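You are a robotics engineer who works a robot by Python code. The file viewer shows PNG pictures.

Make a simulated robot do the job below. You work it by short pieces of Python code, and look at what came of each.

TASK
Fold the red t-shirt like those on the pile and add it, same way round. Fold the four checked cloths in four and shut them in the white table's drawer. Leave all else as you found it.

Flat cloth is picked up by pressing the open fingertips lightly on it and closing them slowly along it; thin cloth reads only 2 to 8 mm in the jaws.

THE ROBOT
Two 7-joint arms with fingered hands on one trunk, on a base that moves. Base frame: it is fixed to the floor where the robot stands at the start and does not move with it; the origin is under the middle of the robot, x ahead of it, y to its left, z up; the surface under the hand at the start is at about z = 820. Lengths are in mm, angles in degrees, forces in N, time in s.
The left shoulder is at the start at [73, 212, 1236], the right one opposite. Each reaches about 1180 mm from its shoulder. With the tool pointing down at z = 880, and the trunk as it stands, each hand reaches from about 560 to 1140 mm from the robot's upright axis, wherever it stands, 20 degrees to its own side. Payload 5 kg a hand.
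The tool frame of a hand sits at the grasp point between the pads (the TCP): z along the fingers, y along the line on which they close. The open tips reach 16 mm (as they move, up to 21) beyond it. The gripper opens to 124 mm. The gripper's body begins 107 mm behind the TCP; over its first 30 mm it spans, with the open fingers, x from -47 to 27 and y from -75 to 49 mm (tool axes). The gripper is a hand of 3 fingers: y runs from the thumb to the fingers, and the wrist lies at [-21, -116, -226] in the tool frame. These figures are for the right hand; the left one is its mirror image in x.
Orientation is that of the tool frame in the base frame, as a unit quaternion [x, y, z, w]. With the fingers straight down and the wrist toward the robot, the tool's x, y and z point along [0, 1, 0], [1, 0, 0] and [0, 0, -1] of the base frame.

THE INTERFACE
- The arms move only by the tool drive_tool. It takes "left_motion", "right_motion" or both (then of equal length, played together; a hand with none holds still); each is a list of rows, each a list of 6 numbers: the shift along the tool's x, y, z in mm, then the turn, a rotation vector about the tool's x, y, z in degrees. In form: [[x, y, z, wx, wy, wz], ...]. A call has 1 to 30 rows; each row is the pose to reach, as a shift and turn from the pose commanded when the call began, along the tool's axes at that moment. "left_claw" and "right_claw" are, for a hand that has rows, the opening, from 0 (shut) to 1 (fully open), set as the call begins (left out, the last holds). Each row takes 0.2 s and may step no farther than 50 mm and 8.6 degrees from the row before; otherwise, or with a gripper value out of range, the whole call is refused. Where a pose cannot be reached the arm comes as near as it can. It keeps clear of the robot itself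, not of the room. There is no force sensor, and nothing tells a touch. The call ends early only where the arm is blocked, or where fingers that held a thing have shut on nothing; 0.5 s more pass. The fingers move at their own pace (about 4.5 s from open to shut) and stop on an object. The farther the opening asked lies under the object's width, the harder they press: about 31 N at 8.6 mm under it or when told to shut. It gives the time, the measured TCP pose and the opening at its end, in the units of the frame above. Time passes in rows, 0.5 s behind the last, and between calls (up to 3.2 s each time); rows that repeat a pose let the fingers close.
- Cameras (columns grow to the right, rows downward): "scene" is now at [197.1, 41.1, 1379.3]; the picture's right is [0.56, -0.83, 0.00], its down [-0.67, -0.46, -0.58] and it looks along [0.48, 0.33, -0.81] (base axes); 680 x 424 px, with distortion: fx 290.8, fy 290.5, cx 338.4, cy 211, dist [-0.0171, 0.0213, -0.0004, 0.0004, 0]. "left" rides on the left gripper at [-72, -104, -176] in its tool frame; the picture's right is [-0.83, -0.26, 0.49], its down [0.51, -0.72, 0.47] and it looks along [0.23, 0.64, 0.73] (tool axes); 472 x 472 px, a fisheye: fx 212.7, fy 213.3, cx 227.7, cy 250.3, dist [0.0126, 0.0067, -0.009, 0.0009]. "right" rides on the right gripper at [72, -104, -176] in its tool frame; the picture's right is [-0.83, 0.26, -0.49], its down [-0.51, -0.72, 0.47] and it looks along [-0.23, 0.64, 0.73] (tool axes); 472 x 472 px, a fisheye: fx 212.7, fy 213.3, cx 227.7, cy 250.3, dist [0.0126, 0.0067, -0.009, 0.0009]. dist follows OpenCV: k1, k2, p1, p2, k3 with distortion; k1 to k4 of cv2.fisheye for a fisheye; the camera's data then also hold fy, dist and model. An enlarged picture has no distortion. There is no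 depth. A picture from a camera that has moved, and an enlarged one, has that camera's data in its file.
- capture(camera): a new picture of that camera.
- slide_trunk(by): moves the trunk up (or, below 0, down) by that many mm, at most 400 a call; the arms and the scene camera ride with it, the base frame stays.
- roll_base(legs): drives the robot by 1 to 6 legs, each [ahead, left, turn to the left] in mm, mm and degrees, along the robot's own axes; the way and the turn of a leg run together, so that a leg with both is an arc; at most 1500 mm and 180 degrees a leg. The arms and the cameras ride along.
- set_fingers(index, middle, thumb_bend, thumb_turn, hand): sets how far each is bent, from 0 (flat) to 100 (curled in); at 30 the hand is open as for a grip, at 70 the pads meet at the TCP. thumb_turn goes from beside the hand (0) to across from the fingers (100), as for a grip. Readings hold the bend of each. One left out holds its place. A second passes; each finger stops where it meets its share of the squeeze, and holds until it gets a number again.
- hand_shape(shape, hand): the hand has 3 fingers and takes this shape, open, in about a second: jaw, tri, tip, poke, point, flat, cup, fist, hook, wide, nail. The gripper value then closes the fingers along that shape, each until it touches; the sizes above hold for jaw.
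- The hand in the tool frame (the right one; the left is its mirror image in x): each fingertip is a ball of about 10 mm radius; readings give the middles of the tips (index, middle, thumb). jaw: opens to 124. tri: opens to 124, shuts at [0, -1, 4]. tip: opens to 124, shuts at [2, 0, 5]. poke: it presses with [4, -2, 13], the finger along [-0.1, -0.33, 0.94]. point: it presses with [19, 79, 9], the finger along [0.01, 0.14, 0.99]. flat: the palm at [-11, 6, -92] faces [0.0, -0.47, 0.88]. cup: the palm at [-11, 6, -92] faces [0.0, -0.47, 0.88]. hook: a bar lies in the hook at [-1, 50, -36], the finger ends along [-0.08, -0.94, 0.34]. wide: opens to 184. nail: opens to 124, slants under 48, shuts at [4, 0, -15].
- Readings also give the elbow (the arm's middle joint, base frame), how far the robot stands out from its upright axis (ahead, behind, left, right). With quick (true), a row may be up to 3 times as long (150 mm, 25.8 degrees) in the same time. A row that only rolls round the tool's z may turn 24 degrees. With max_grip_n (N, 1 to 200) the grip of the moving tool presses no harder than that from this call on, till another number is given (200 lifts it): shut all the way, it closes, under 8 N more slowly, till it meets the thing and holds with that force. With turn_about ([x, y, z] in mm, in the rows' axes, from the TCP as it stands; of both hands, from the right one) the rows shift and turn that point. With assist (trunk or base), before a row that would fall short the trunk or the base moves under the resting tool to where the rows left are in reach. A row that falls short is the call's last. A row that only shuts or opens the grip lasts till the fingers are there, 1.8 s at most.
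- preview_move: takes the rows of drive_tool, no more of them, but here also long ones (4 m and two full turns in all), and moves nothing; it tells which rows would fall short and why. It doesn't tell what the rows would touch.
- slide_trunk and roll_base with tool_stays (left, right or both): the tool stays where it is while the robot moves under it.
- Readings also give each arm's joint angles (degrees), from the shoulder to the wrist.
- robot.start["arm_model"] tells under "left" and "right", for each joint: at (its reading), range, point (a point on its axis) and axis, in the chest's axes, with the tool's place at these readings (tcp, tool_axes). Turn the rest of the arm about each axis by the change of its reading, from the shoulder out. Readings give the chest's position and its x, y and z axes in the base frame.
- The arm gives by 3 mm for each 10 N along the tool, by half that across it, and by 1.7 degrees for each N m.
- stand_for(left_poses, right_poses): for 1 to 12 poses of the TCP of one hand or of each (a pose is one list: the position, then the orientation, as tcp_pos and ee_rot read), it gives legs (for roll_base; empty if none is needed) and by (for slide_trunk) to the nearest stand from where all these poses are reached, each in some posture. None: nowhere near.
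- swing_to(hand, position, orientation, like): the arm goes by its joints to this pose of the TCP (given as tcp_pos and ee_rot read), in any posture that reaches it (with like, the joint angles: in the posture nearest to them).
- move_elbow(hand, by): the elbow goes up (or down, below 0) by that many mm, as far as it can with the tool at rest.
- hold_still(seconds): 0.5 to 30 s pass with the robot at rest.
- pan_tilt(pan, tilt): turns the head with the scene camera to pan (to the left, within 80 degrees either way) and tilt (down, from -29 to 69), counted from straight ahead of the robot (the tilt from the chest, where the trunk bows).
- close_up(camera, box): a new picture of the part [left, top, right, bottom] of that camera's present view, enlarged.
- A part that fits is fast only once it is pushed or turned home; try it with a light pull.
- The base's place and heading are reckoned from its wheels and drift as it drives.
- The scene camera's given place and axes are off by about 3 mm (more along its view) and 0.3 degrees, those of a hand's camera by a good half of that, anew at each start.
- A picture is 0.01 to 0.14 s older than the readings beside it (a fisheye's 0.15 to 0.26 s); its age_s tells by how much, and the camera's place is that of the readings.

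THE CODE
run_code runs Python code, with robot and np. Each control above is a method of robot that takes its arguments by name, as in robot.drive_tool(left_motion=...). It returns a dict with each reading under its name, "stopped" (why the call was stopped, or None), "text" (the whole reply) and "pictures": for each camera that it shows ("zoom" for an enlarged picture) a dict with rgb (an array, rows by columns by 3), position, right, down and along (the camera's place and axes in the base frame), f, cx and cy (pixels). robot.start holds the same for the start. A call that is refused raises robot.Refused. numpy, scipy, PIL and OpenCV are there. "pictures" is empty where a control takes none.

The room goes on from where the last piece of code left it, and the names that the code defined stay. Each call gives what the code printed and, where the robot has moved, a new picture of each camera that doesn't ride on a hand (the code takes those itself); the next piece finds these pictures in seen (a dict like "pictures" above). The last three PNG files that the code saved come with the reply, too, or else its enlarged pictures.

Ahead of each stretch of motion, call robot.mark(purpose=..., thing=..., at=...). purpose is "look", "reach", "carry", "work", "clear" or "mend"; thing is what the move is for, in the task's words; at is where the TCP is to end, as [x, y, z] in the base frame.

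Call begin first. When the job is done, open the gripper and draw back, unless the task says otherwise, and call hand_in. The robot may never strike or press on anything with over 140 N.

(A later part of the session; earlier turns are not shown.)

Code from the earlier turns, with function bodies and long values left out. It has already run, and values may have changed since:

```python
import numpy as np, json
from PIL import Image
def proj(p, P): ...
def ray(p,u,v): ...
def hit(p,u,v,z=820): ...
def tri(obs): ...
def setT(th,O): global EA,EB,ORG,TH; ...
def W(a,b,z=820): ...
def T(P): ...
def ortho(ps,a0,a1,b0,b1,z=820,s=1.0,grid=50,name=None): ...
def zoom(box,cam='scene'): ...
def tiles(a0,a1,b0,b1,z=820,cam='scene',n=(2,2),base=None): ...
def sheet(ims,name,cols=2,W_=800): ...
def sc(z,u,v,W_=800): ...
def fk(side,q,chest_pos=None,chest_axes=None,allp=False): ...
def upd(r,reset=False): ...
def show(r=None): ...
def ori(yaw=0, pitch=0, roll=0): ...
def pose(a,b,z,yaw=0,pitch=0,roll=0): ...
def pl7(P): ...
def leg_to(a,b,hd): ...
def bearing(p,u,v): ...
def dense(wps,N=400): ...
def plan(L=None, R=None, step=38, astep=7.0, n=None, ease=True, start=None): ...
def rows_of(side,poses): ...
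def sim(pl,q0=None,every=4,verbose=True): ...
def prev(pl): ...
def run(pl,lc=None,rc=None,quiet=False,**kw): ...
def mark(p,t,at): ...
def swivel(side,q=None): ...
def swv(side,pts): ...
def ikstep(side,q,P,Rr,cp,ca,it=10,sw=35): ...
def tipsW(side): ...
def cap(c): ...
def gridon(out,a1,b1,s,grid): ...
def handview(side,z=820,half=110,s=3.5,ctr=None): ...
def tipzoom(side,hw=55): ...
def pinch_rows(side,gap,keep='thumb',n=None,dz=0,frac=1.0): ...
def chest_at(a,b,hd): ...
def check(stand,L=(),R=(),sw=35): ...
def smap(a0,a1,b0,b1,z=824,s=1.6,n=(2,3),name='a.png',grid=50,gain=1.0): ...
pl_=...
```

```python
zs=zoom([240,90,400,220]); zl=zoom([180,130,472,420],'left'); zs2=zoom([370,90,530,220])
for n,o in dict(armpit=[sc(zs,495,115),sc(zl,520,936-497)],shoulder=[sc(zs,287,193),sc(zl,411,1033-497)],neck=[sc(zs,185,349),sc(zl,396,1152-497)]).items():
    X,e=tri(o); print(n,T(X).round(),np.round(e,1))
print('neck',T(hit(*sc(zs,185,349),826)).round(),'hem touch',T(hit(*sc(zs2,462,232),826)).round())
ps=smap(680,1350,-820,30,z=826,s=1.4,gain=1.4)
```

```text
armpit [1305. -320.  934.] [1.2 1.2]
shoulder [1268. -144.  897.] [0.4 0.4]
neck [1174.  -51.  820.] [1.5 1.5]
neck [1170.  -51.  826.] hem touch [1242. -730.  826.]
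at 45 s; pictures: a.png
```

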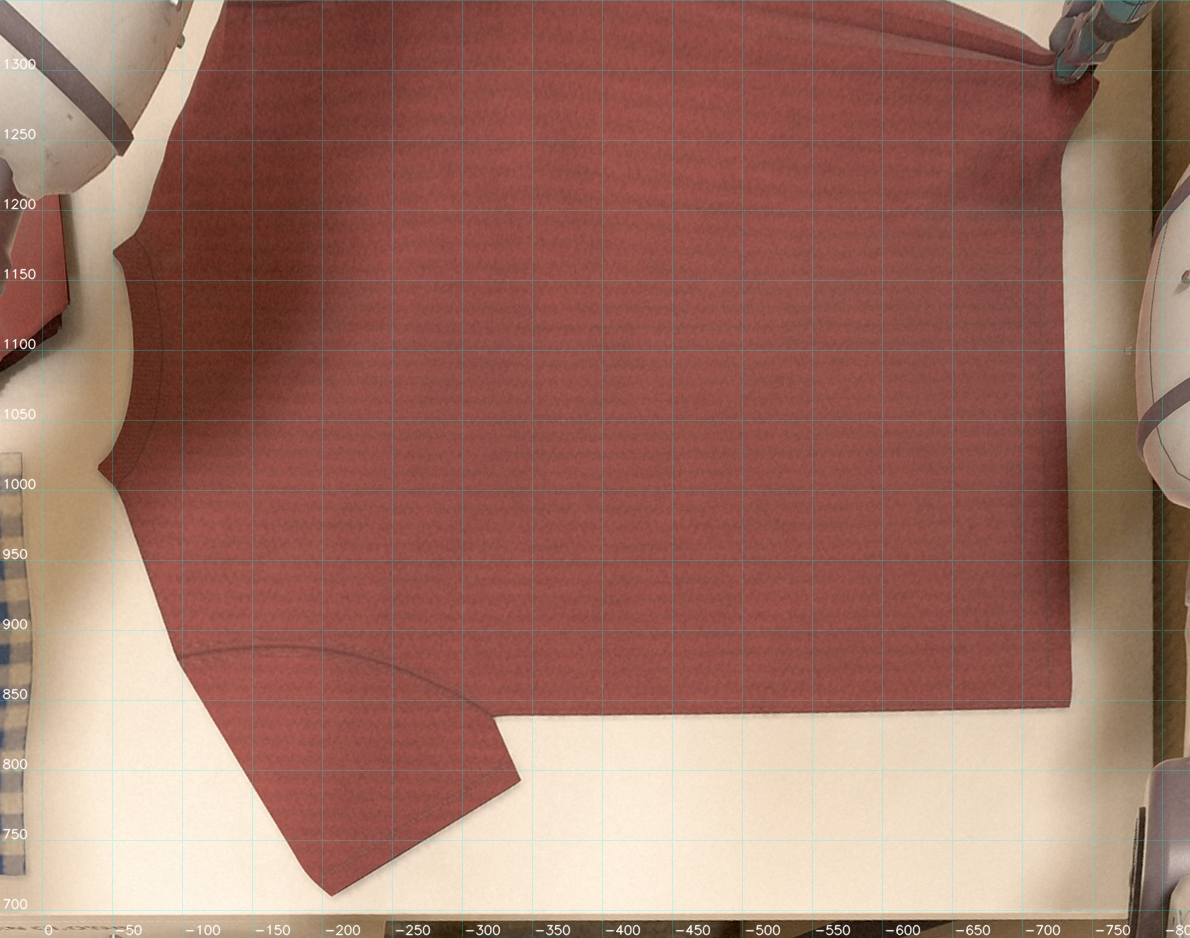

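```python
mark('work','red t-shirt',pose(1052,-210,852))
def arc(ac,R,b,angs,pitches,yaw,z0=826,sgn=-1):
    # angs from the start side (0) over the top (90) to the other side (180)
    return [pose(ac-sgn*R*np.cos(np.radians(t)),b,z0+R*np.sin(np.radians(t)),yaw,p) for t,p in zip(angs,pitches)]
run(plan(L=[pose(1350,-208,962,0,10)],R=[pose(1278,-708,872,-15,10)],step=20),quiet=True)
angs=[70,90,115,140]; ps_=[14,19,26,32]
pl_=plan(L=arc(1232,176,-208,angs,ps_,-2)+[pose(1052,-210,854,-6,38)],R=arc(1236,64,-708,angs,ps_,-16)+[pose(1170,-708,850,-17,38)],step=25)
print(len(pl_['left']))
r=run(pl_)
ps=smap(900,1350,-820,30,z=828,s=1.8,gain=1.4,n=(1,3))
```

```text
24
left tcp [1050.9 -209.6  854.1] err [-1.1  0.4  0.1] rot err [0.1 0.  0.2] gap 0.0 elb [534. 169. 929.] q [4.9, 24.7, -33.6, 116.4, -43.5, -49.7, 64.5]
    tips [[-8.9, 5.4, 5.0], [15.9, 5.5, 4.1], [2.4, -7.3, 3.5]] bend [70.0, 71.0, 70.0, 100.0]
right tcp [1169.6 -706.9  850.5] err [-0.4  1.1  0.5] rot err [0.1 0.1 0. ] gap 0.0 elb [ 502. -633.  946.] q [18.7, 24.1, -9.7, 89.5, -10.9, -25.7, 37.6]
    tips [[8.7, 0.0, 4.2], [-15.4, 4.6, 5.0], [-1.0, -11.4, 4.2]] bend [71.0, 71.0, 70.0, 100.0]
t 51.7 base [ 454. -214.] -9.7 out [820.0, 260.0, 480.0, 490.0] chest [ 443. -214. 1376.] trunk [-555.0, 8.0] head [4.9, 55.9]
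at 52 s; pictures: scene, a.png
```

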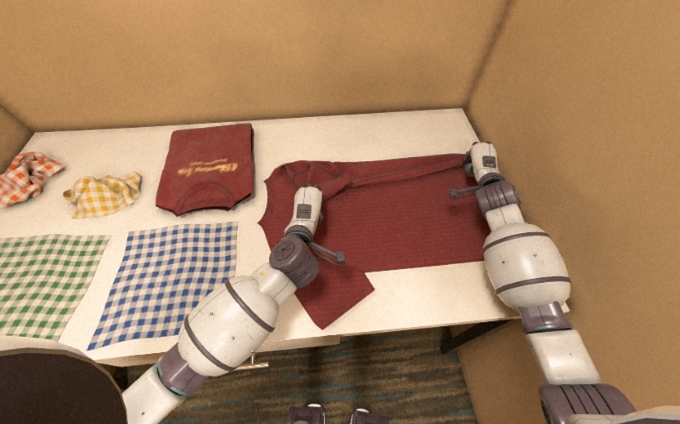

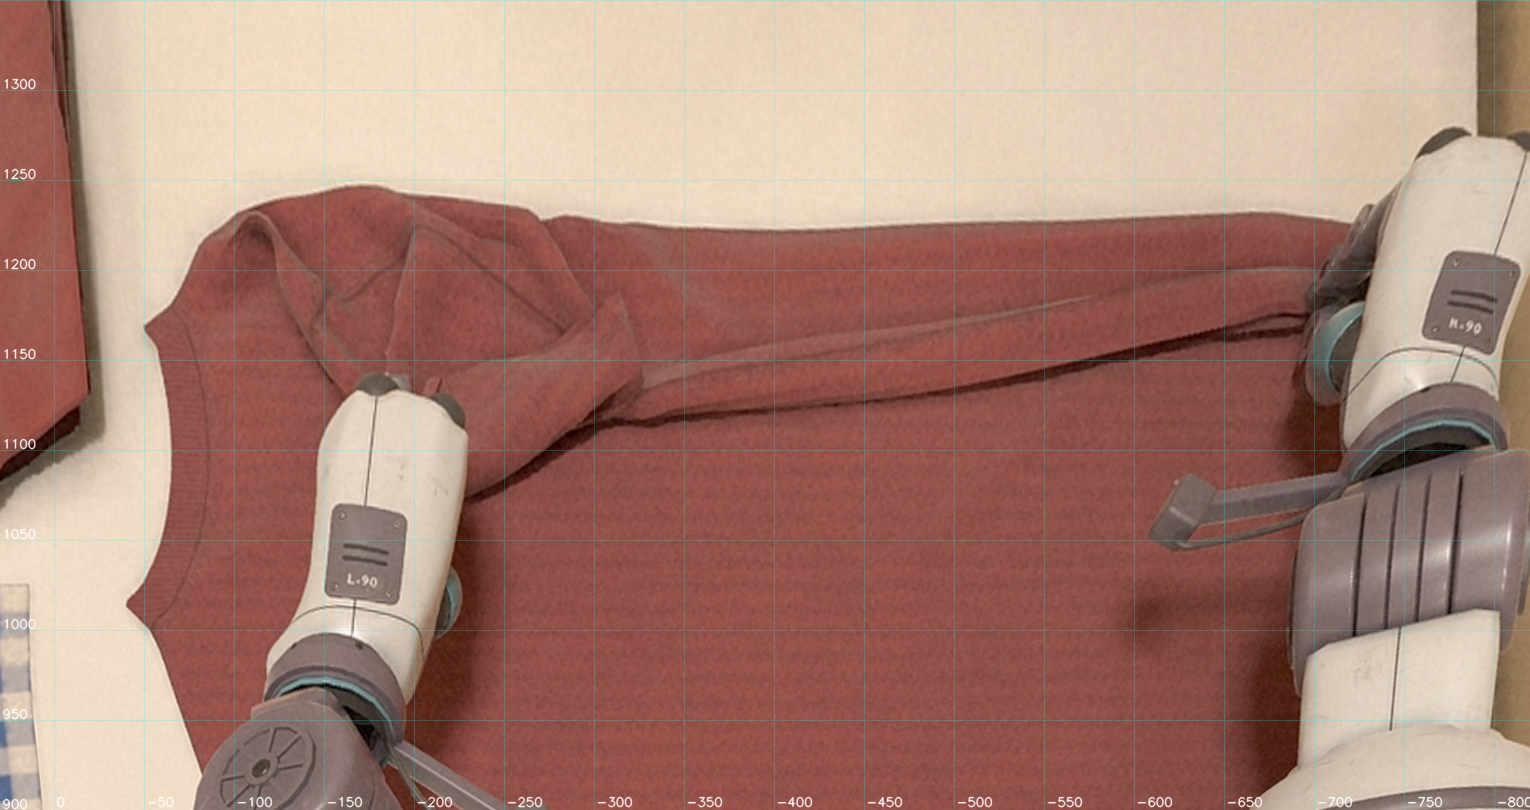

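```python
mark('clear','red t-shirt',pose(930,-200,960))
Lr=[pose(1046,-210,856,-6,38),pose(1040,-209,859,-6,38),pose(1034,-208,862,-6,38),pose(1026,-207,865,-6,38),pose(1016,-206,868,-6,38),pose(1002,-205,872,-6,38),pose(985,-204,880,-6,38),pose(968,-200,896,-6,36),pose(952,-190,920,-6,32),pose(940,-175,945,-6,28),pose(935,-160,960,-6,24)]
Rr_=[pose(1169,-708,852,-17,38),pose(1167,-708,855,-17,38),pose(1163,-708,858,-17,38),pose(1156,-708,861,-17,38),pose(1146,-708,864,-17,38),pose(1132,-708,868,-17,38),pose(1115,-707,876,-17,38),pose(1098,-703,892,-17,36),pose(1082,-695,916,-17,32),pose(1070,-685,940,-17,28),pose(1065,-680,955,-17,24)]
sim({'left':Lr,'right':Rr_},every=20)
r=run({'left':Lr,'right':Rr_},lc=0.3,rc=0.3)
ps=smap(900,1350,-820,30,z=828,s=1.8,gain=1.4,n=(1,3))
```

```text
left 10 tcp [ 935. -160.  960.] elb [532. 241. 965.] wr [ 741. -118. 1119.] q [  3.  34. -33. 142. -21. -76.  51.] e 0.0
   right 10 tcp [1065. -680.  955.] elb [ 455. -674.  963.] wr [ 870. -643. 1114.] q [ 14.  30.  -5. 115.   9. -58.  26.] e 0.0
left tcp [ 933.9 -159.7  960.3] err [-1.1  0.3  0.3] rot err [-0.3 -0.2  0.2] gap 37.2 elb [517. 230. 957.] q [0.7, 32.1, -30.3, 142.7, -21.4, -74.6, 48.5]
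    tips [[-9.1, 27.7, 4.9], [15.8, 27.9, 5.4], [0.2, -28.5, 3.3]] bend [58.0, 58.0, 58.0, 100.0]
right tcp [1064.5 -679.   955.5] err [-0.5  1.   0.5] rot err [-0.1  0.   0.2] gap 37.6 elb [ 451. -718.  992.] q [14.9, 37.0, -10.1, 114.9, 7.9, -56.8, 35.2]
    tips [[7.4, 27.8, 4.9], [-16.0, 28.6, 4.6], [0.0, -28.9, 4.5]] bend [59.0, 58.0, 58.0, 100.0]
t 54.8 base [ 454. -214.] -9.7 out [740.0, 260.0, 540.0, 590.0] chest [ 444. -215. 1375.] trunk [-555.0, 8.0] head [4.9, 55.9]
at 55 s; pictures: scene, a.png
```

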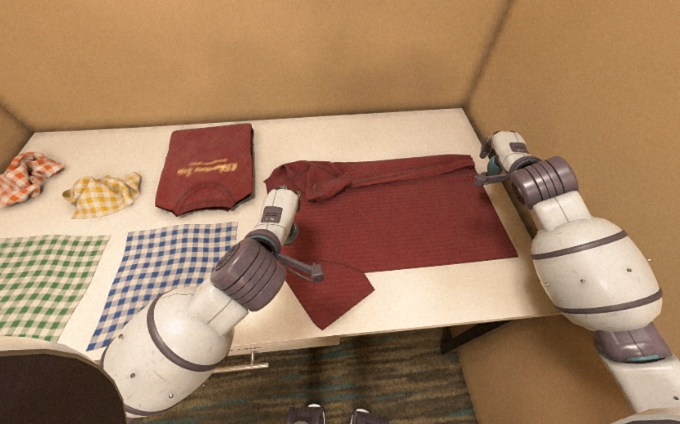

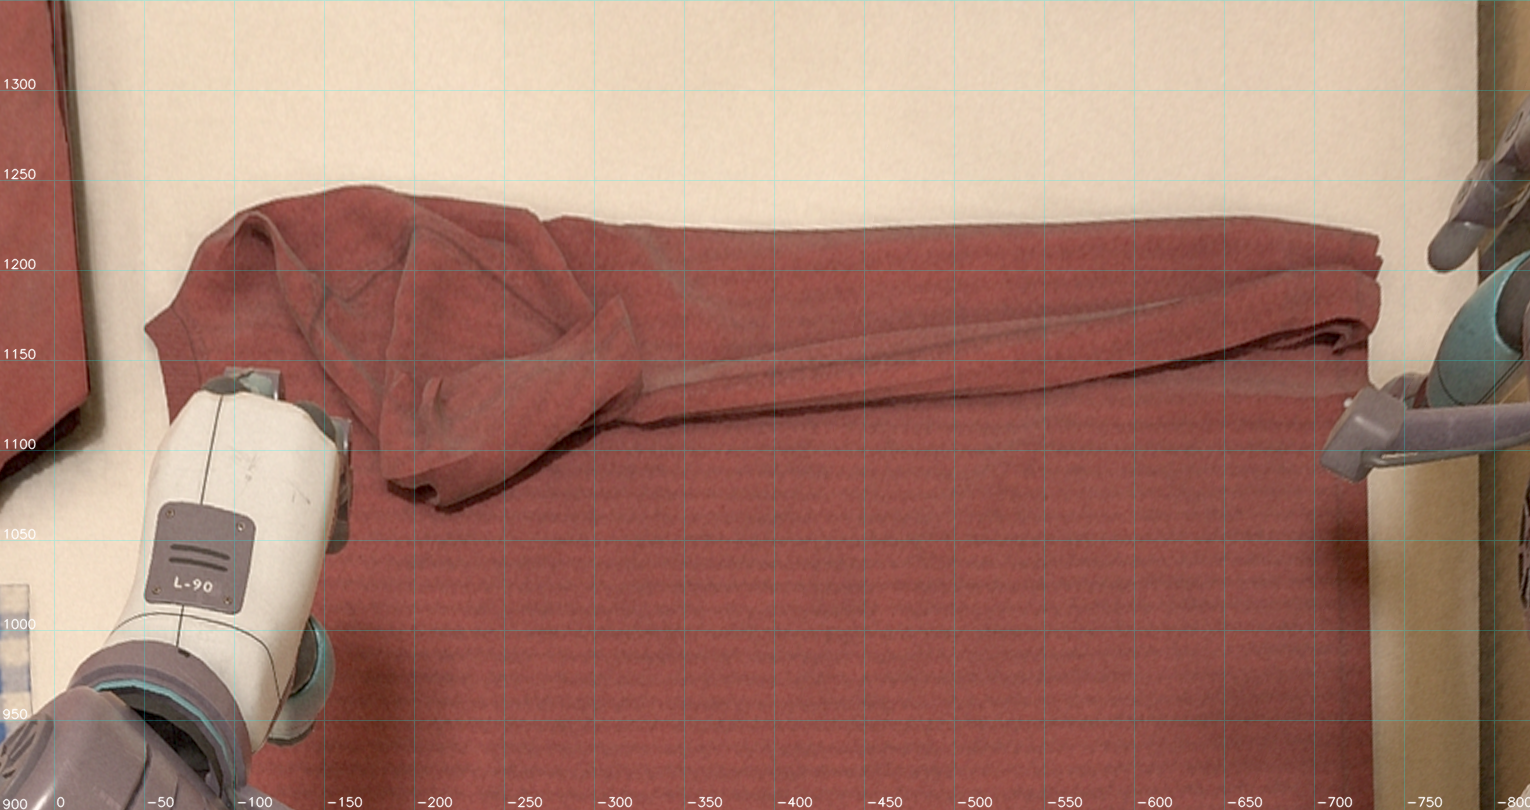

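```python
def zoomat(P,hw,cam='scene',hh=None):
    p=cap(cam); h,w=p['rgb'].shape[:2]; u,v=proj(p,P); hh=hh or hw*h/w
    u=np.clip(u,hw,w-hw); v=np.clip(v,hh,h-hh)
    return zoom([u-hw,v-hh,u+hw,v+hh],cam)
def bright(z,g=1.5):
    im=z['rgb'] if isinstance(z,dict) else z
    return np.clip(255*(im/255.)**(1/g),0,255).astype(np.uint8)
za=zoomat(W(1150,-200,835),52); zb=zoomat(W(1180,-680,835),45); zc=zoomat(W(1130,-210,835),60,'left'); zd=zoomat(W(1170,-690,835),55,'right')
sheet([bright(z) for z in (za,zb,zc,zd)],'a.png')
```

```text
at 55 s; pictures: a.png
```

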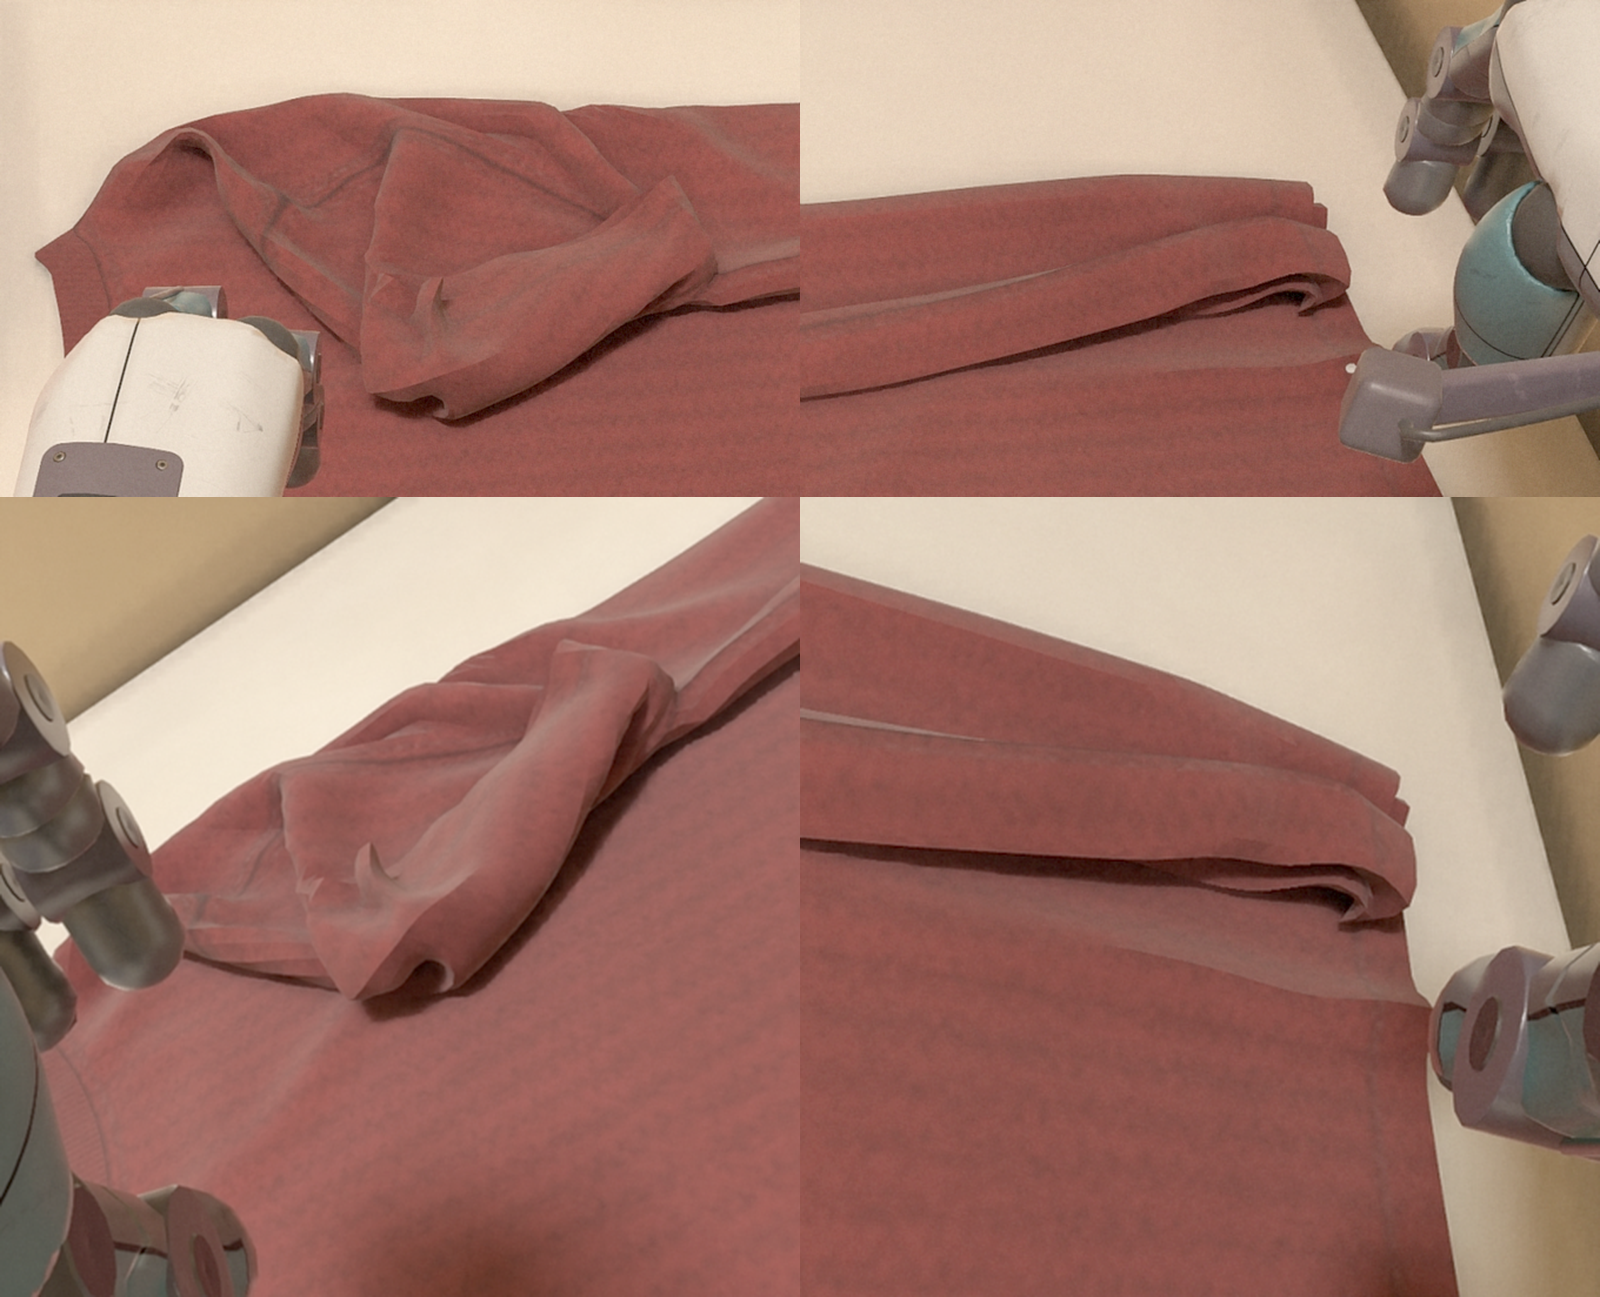

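```python
for n,o in dict(curl=[sc(za,440,278),sc(zc,370,843-497)],under=[sc(za,672,175),sc(zc,567,640-497)],peak=[sc(za,400,132),sc(zc,278,772-497)],
  nearL=[sc(za,372,392),sc(zc,358,998-497)],nearR=[sc(za,447,418),sc(zc,447,993-497)],small=[sc(za,385,277),sc(zc,302,878-497)],shoulder=[sc(za,282,197),sc(zc,205,897-497)],
  hemcorner=[sc(zb,1298-800,315),sc(zd,1342-800,927-497)],hemfar=[sc(zb,1310-800,184),sc(zd,1397-800,774-497)],hemb=[sc(zb,1327-800,206),sc(zd,1408-800,802-497)],bandfar=[sc(zb,1275-800,216),sc(zd,1345-800,787-497)],wr=[sc(zb,1385-800,345),sc(zd,1428-800,1005-497)]).items():
    X,e=tri(o); print(n,T(X).round(),np.round(e,1))
ze=zoomat(W(1125,-205,842),22,'left'); zf=zoomat(W(1125,-215,842),22)
sheet([bright(ze),bright(zf)],'a.png')
```

```text
curl [1113. -217.  860.] [1.6 1.6]
under [1160. -312.  857.] [1.1 1.1]
peak [1191. -204.  860.] [1.4 1.4]
nearL [1077. -188.  839.] [1.7 1.7]
nearR [1069. -213.  829.] [0.8 0.8]
small [1114. -194.  863.] [0.1 0.1]
shoulder [1181. -154.  838.] [2.1 2.1]
hemcorner [1149. -709.  837.] [5.5 5.5]
hemfar [1188. -717.  862.] [4.2 4.2]
hemb [1169. -713.  869.] [4. 4.]
bandfar [1173. -698.  863.] [4.5 4.5]
wr [1032. -647.  954.] [3. 3.]
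at 55 s; pictures: a.png
```

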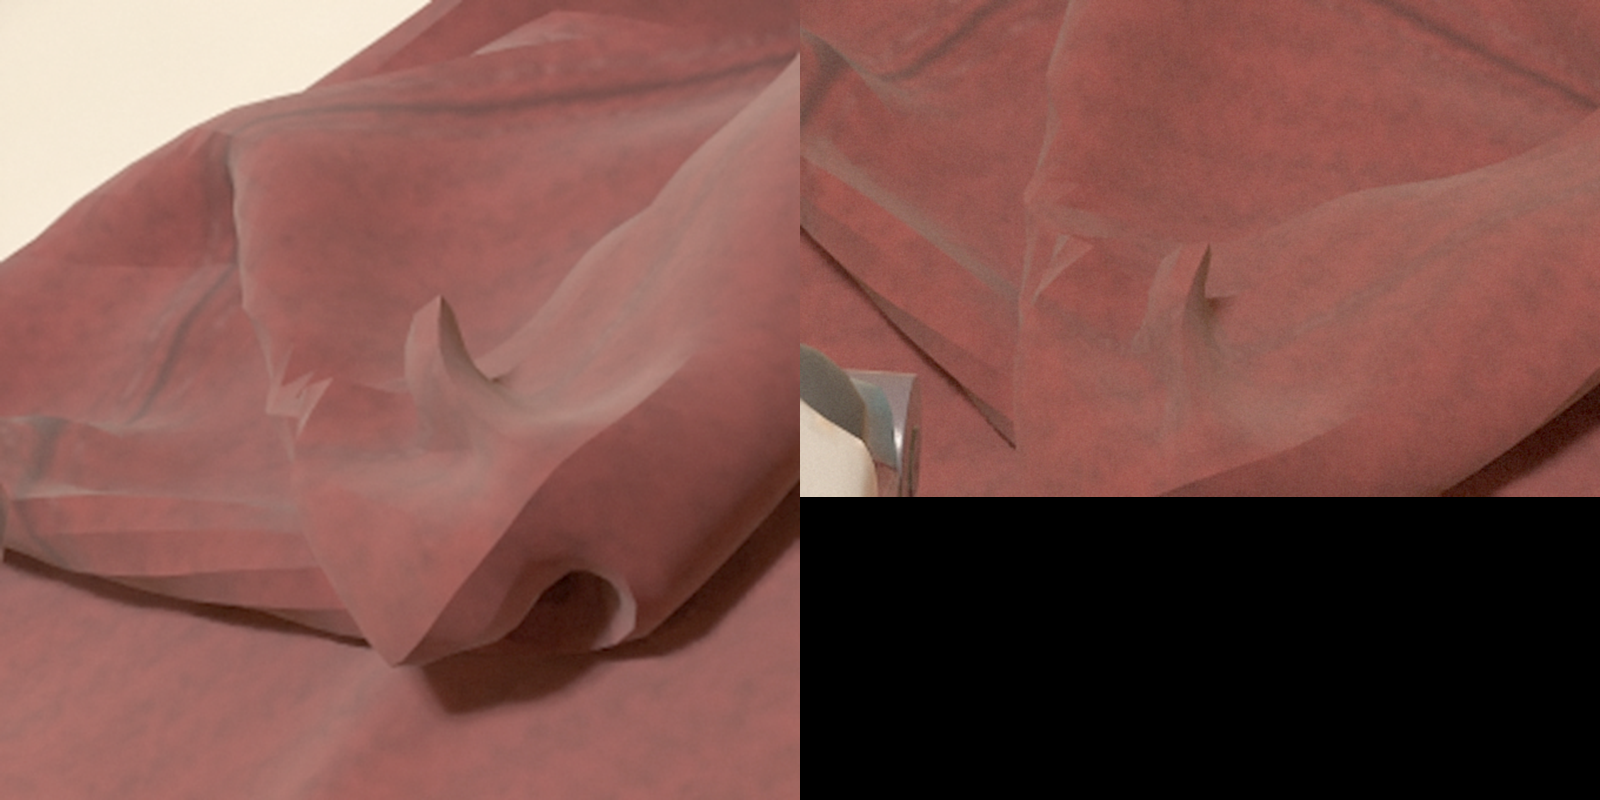

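```python
mark('mend','red t-shirt',pose(1170,-152,843))
pl_=plan(L=[pose(1090,-150,930,-35,10),pose(1168,-150,878,-58,2)],step=38)
sim(pl_,every=30); prev(pl_)
r=run(pl_,lc=0.26)
a1,a2=handview('left',z=838,half=100,s=4); sheet([bright(a1),bright(a2)],'a.png')
```

```text
left 12 tcp [1168. -150.  878.] elb [737. 160. 991.] wr [1121.  -34. 1099.] q [ 32.  27. -18.  94.  52. -73. -28.] e 0.0
preview: every row is in reach
left tcp [1168.1 -150.2  878.6] err [ 0.1 -0.2  0.6] rot err [ 0.1 -0.2  0. ] gap 31.5 elb [ 781.  249. 1081.] q [42.8, 42.3, -41.8, 94.5, 63.4, -57.8, -17.3]
    tips [[-8.4, 25.7, 5.5], [15.2, 25.5, 5.0], [0.6, -27.2, 4.4]] bend [59.0, 60.0, 60.0, 100.0]
right tcp [1065.2 -678.7  955.7] err [0.2 1.3 0.7] rot err [-0.1  0.   0.2] gap 37.6 elb [ 451. -718.  992.] q [14.9, 37.0, -10.1, 114.9, 7.8, -56.7, 35.2]
    tips [[7.4, 27.8, 4.9], [-16.0, 28.6, 4.6], [0.0, -28.9, 4.5]] bend [59.0, 58.0, 58.0, 100.0]
t 57.9 base [ 454. -214.] -9.7 out [760.0, 260.0, 610.0, 590.0] chest [ 444. -215. 1375.] trunk [-555.0, 8.0] head [4.9, 55.9]
at 58 s; pictures: scene, a.png
```

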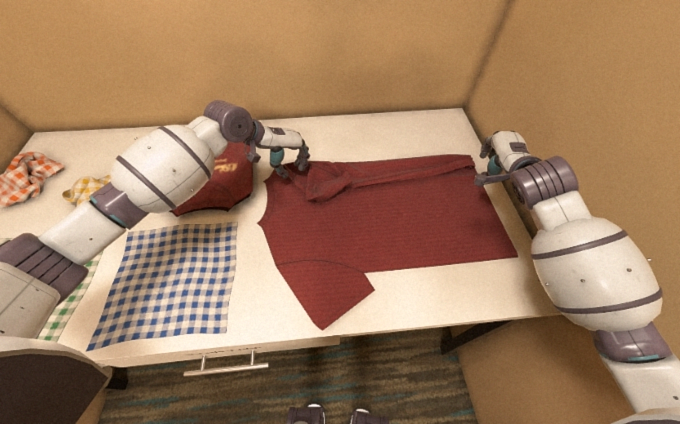

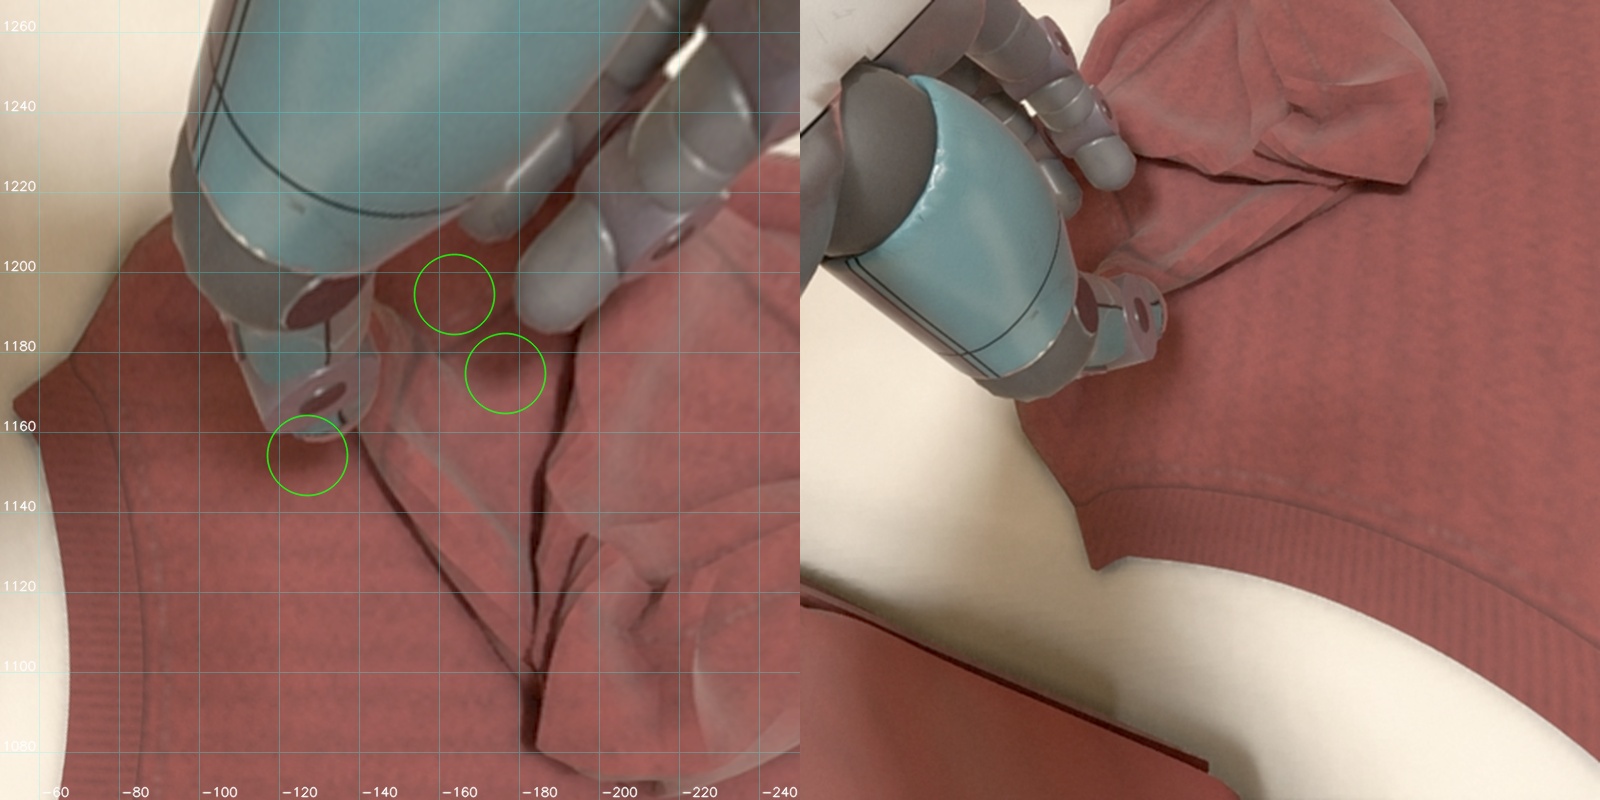

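```python
run(plan(L=[pose(1165,-145,843,-58,2)],n=3),quiet=True)
r=run({'left':pinch_rows('left',31,keep=None)},lc=0)
r=run(plan(L=[pose(1163,-135,858,-58,2)],n=2))
a1,a2=handview('left',z=838,half=100,s=4); sheet([bright(tipzoom('left',70)),bright(zoomat(W(1150,-170,835),50))],'a.png')
```

```text
left tcp [1164.6 -144.6  843.5] err [-0.4  0.4  0.5] rot err [ 0.  -0.1  0. ] gap 0.0 elb [ 771.  248. 1070.] q [40.8, 41.9, -42.2, 92.4, 63.1, -54.9, -19.5]
    tips [[-7.8, 3.5, 4.5], [14.8, -7.3, -0.1], [0.8, -12.2, 4.5]] bend [70.0, 74.0, 70.0, 100.0]
right tcp [1064.9 -678.6  955.7] err [-0.1  1.4  0.7] rot err [-0.3  0.   0.2] gap 37.6 elb [ 451. -718.  992.] q [14.9, 37.0, -10.1, 114.9, 7.9, -56.7, 35.2]
    tips [[7.4, 27.8, 4.9], [-16.0, 28.6, 4.6], [0.0, -28.9, 4.5]] bend [59.0, 58.0, 58.0, 100.0]
t 62.4 base [ 454. -214.] -9.7 out [740.0, 260.0, 610.0, 590.0] chest [ 444. -215. 1375.] trunk [-555.0, 8.0] head [4.9, 55.9]
left tcp [1162.6 -134.5  858.2] err [-0.4  0.5  0.2] rot err [-0.1 -0.1 -0.1] gap 0.0 elb [ 768.  258. 1077.] q [40.8, 43.3, -41.5, 94.0, 64.0, -55.7, -19.2]
    tips [[-7.8, 3.5, 4.5], [14.8, -7.3, -0.1], [0.8, -12.2, 4.5]] bend [70.0, 74.0, 70.0, 100.0]
right tcp [1064.8 -678.4  956.1] err [-0.2  1.6  1.1] rot err [-0.3  0.   0.2] gap 37.6 elb [ 451. -718.  992.] q [14.9, 37.0, -10.1, 114.9, 7.9, -56.7, 35.2]
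    tips [[7.4, 27.8, 4.9], [-16.0, 28.6, 4.6], [0.0, -28.9, 4.5]] bend [59.0, 58.0, 58.0, 100.0]
t 63.2 base [ 454. -214.] -9.7 out [740.0, 260.0, 620.0, 590.0] chest [ 444. -215. 1375.] trunk [-555.0, 8.0] head [4.9, 55.9]
at 63 s; pictures: scene, a.png
```

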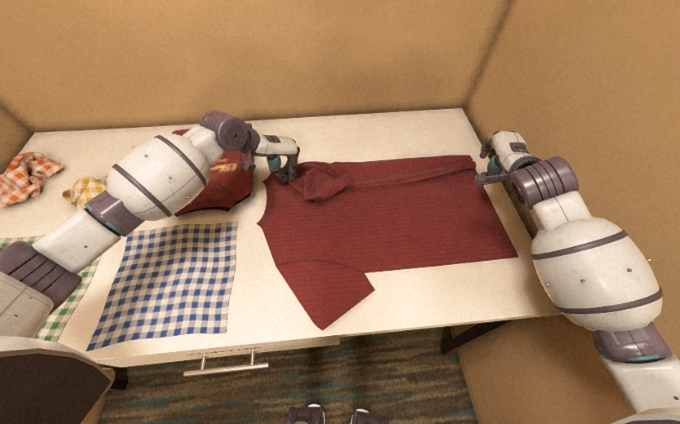

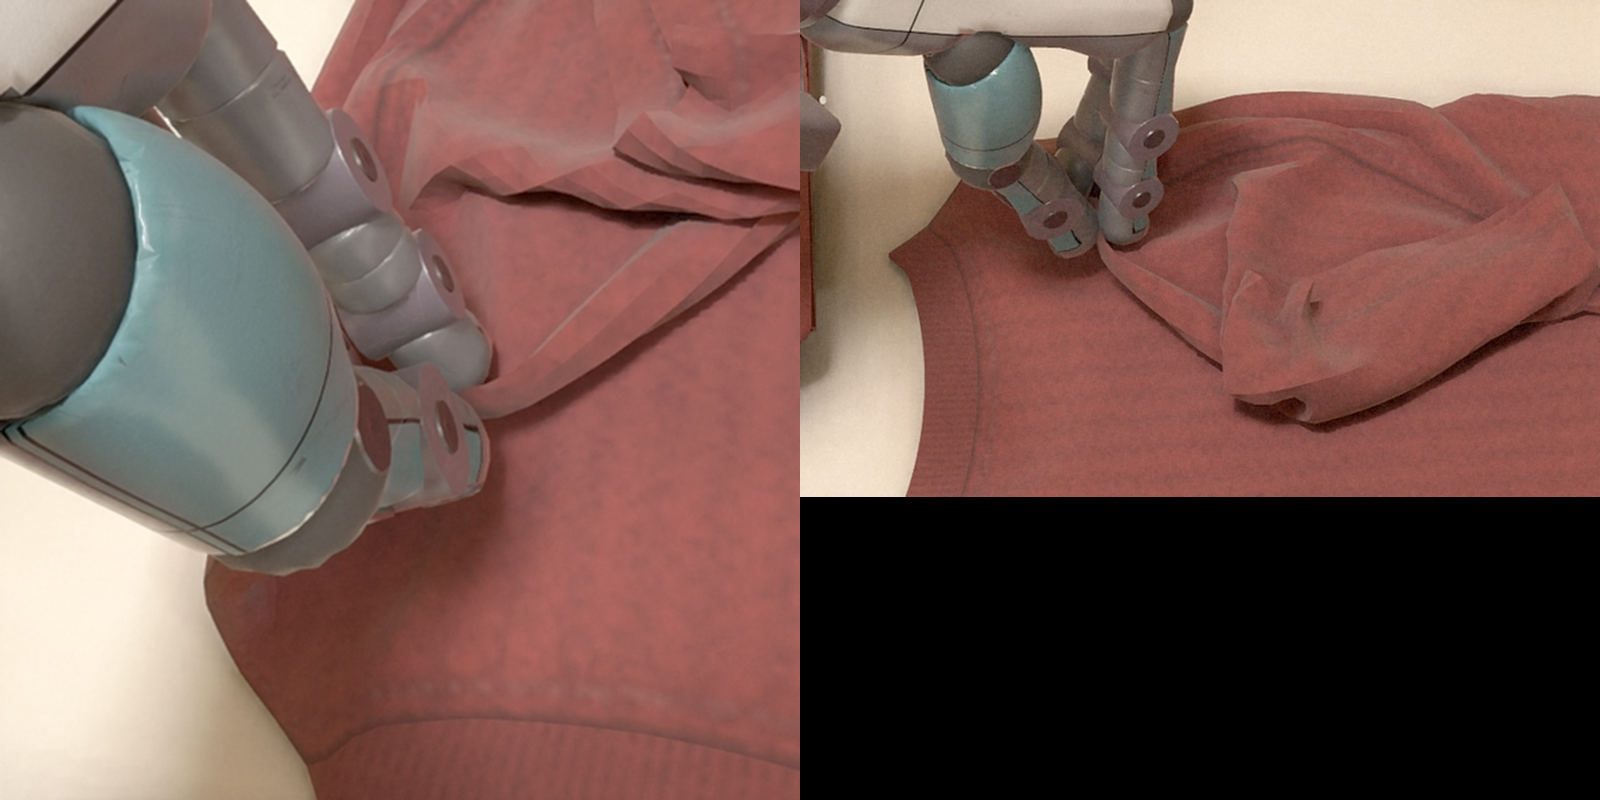

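```python
run(plan(L=[pose(1160,-112,854,-58,5),pose(1156,-96,845,-58,10)],step=12),quiet=True)
r=run({'left':[pose(1155,-94,846,-58,10),pose(1154,-92,847,-58,10),pose(1153,-90,848,-58,10),pose(1151,-87,851,-58,10),pose(1146,-84,862,-56,10),pose(1134,-86,882,-52,10),pose(1118,-95,900,-46,10),pose(1100,-108,912,-40,8)]},lc=0.24)
sheet([bright(zoomat(W(1130,-200,838),65,'left')),bright(zoomat(W(1150,-200,835),52))],'a.png')
```

```text
left tcp [1099.3 -107.9  911.5] err [-0.7  0.1 -0.5] rot err [-0.1  0.1  0. ] gap 31.2 elb [ 691.  316. 1076.] q [26.9, 50.0, -31.5, 114.2, 44.4, -53.9, 11.1]
    tips [[-8.7, 25.0, 5.7], [15.7, 23.3, 5.1], [0.0, -25.8, 2.9]] bend [60.0, 61.0, 60.0, 100.0]
right tcp [1064.9 -678.9  955.4] err [-0.1  1.1  0.4] rot err [-0.1  0.   0.2] gap 37.6 elb [ 451. -718.  992.] q [14.9, 37.0, -10.1, 114.9, 7.9, -56.7, 35.2]
    tips [[7.4, 27.8, 4.9], [-16.0, 28.6, 4.6], [0.0, -28.9, 4.5]] bend [59.0, 58.0, 58.0, 100.0]
t 67.4 base [ 454. -214.] -9.7 out [740.0, 260.0, 660.0, 590.0] chest [ 444. -215. 1375.] trunk [-555.0, 8.0] head [4.9, 55.9]
at 67 s; pictures: scene, a.png
```

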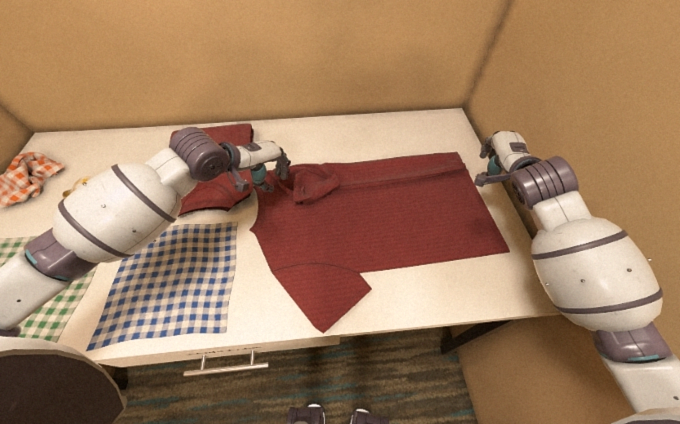

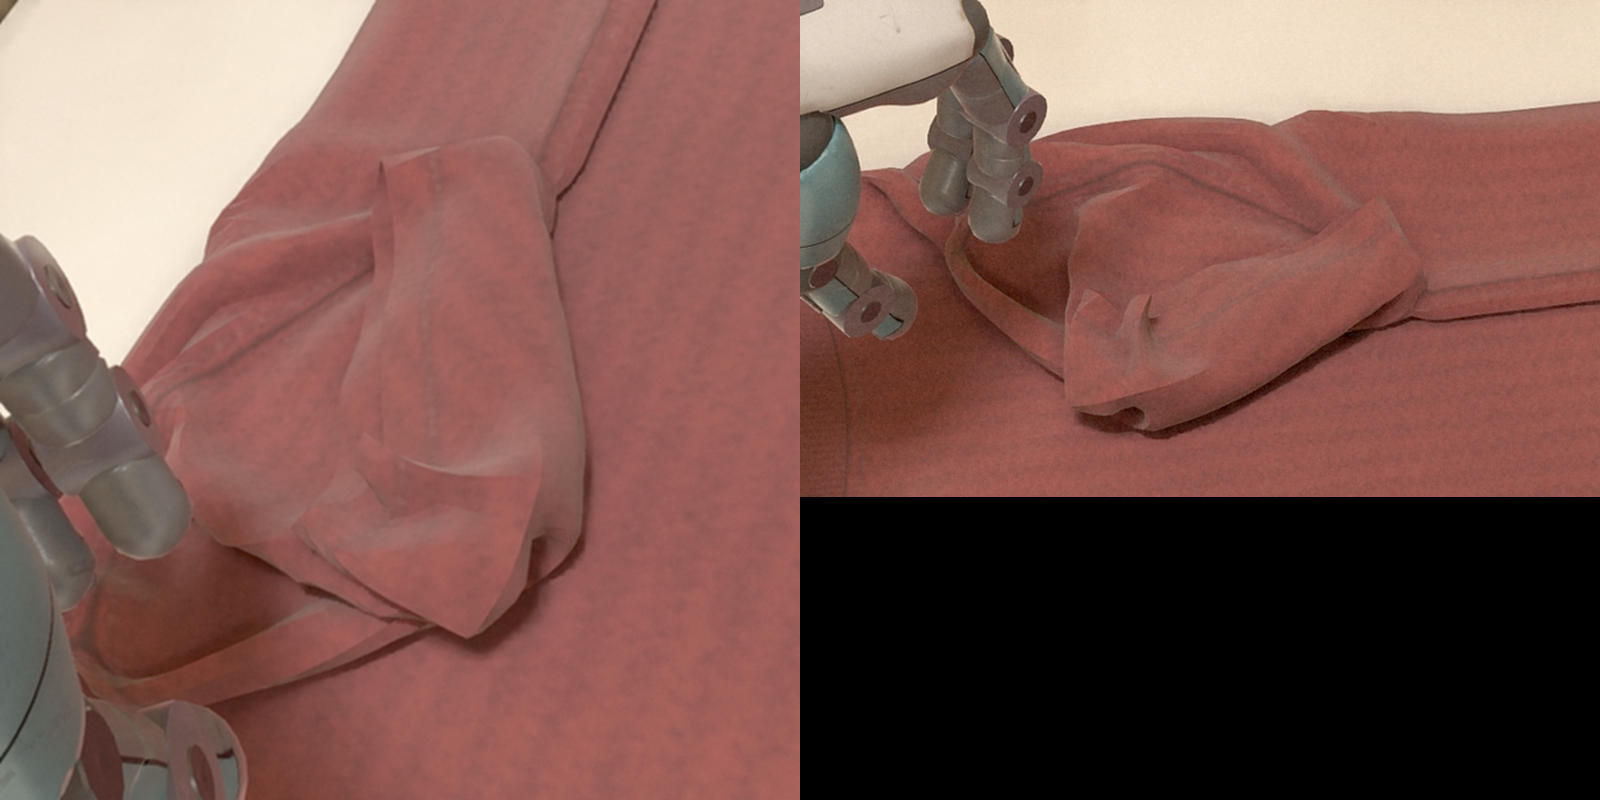

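```python
za=zoomat(W(1150,-200,835),52); zc=zoomat(W(1130,-200,838),65,'left')
for n,o in dict(curl=[sc(za,348,294),sc(zc,363,433)],under=[sc(za,583,198),sc(zc,382,161)],tip=[sc(za,288,290),sc(zc,297,527)],nearL=[sc(za,270,404),sc(zc,472,637)]).items():
    X,e=tri(o); print(n,T(X).round(),np.round(e,1))
ps=smap(680,1350,-820,60,z=828,s=1.7,gain=1.4)
```

```text
curl [1111. -180.  859.] [0.7 0.7]
under [1163. -275.  846.] [0.5 0.5]
tip [1122. -156.  850.] [0.2 0.2]
nearL [1073. -147.  842.] [0.4 0.4]
at 67 s; pictures: a.png
```

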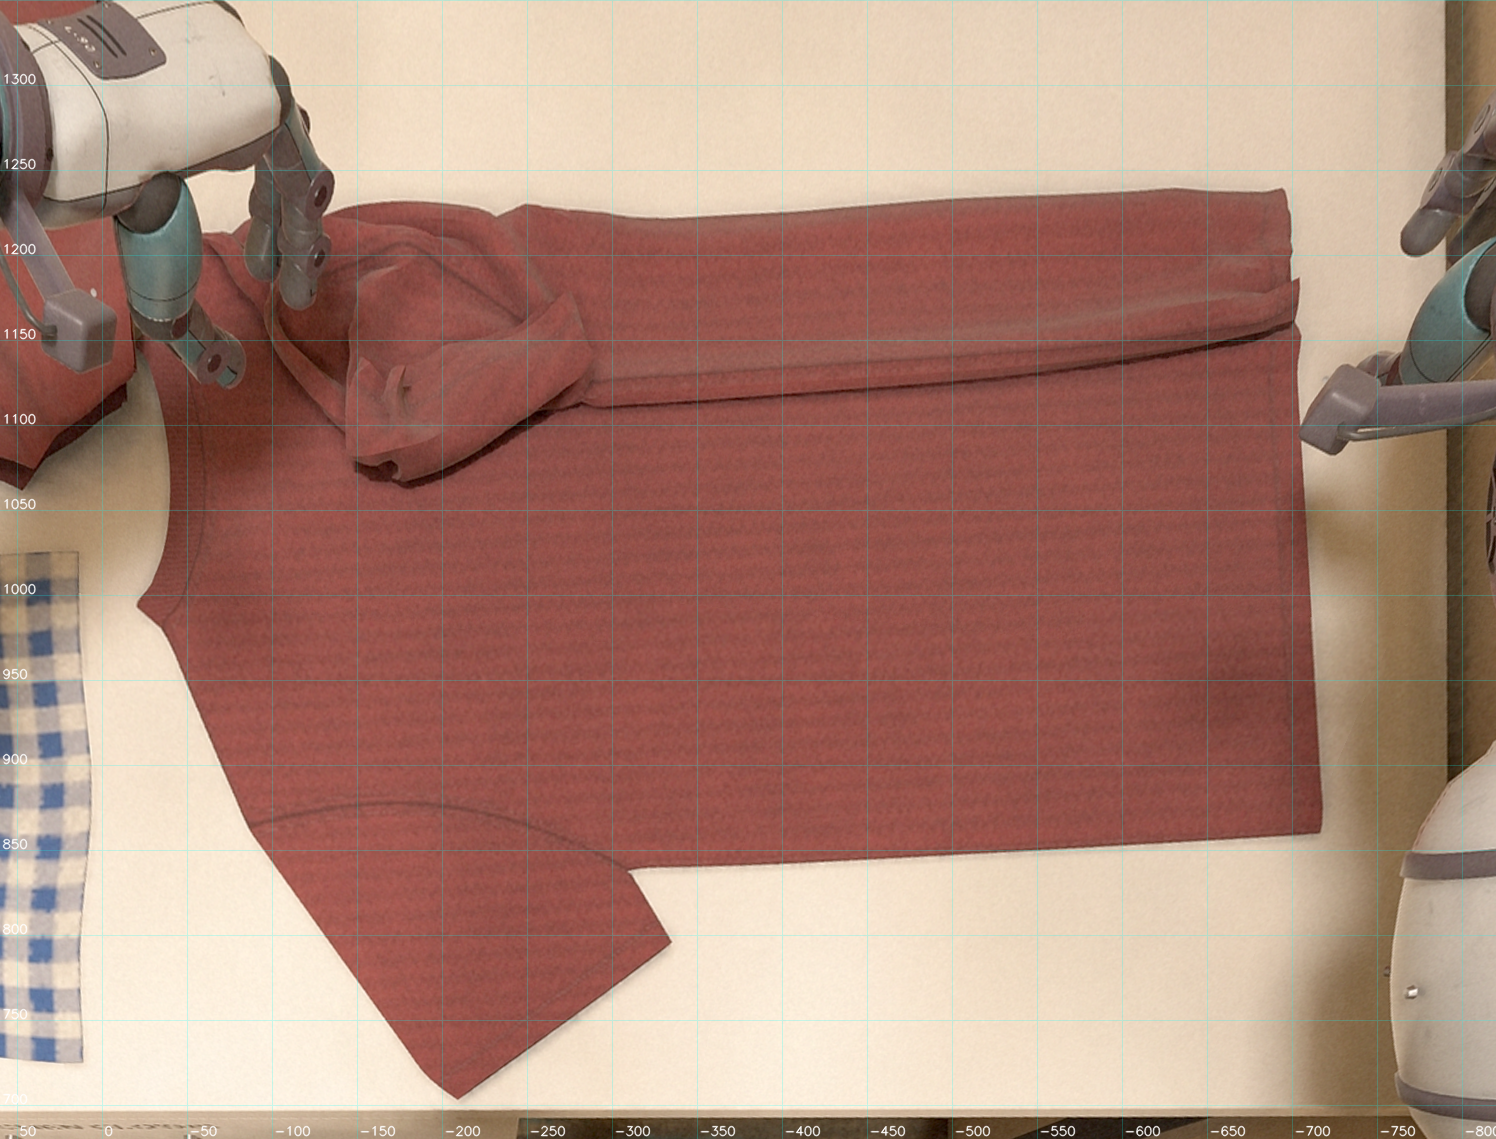

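```python
mark('mend','red t-shirt',pose(1114,-180,858))
run(plan(L=[pose(1110,-165,895,-10,3),pose(1114,-181,858,5,0)],step=25),lc=0.22,quiet=True)
z0_=tipzoom('left',55)
r=run({'left':pinch_rows('left',28,keep=None)},lc=0,quiet=True)
z1_=tipzoom('left',55)
r=run(plan(L=[pose(1100,-182,885,5,8)],n=3))
sheet([bright(z0_),bright(z1_),bright(tipzoom('left',70)),bright(zoomat(W(1130,-190,845),50))],'a.png',W_=700)
```

```text
left tcp [1100.  -181.8  885.4] err [0.  0.2 0.4] rot err [ 0.  -0.2  0.2] gap 0.0 elb [691. 163. 968.] q [26.0, 27.7, -35.1, 115.0, -2.8, -84.7, 54.4]
    tips [[-8.6, 6.3, 4.9], [15.2, 3.9, 4.3], [2.2, -4.1, 2.8]] bend [70.0, 71.0, 70.0, 100.0]
right tcp [1065.1 -678.6  955.9] err [0.1 1.4 0.9] rot err [-0.3  0.   0.2] gap 37.6 elb [ 451. -718.  993.] q [14.9, 37.0, -10.2, 114.8, 7.8, -56.6, 35.2]
    tips [[7.4, 27.8, 4.9], [-16.0, 28.6, 4.6], [0.0, -28.9, 4.5]] bend [59.0, 58.0, 58.0, 100.0]
t 74.2 base [ 454. -214.] -9.7 out [740.0, 260.0, 510.0, 590.0] chest [ 444. -215. 1376.] trunk [-555.0, 8.0] head [4.9, 55.9]
at 74 s; pictures: scene, a.png
```

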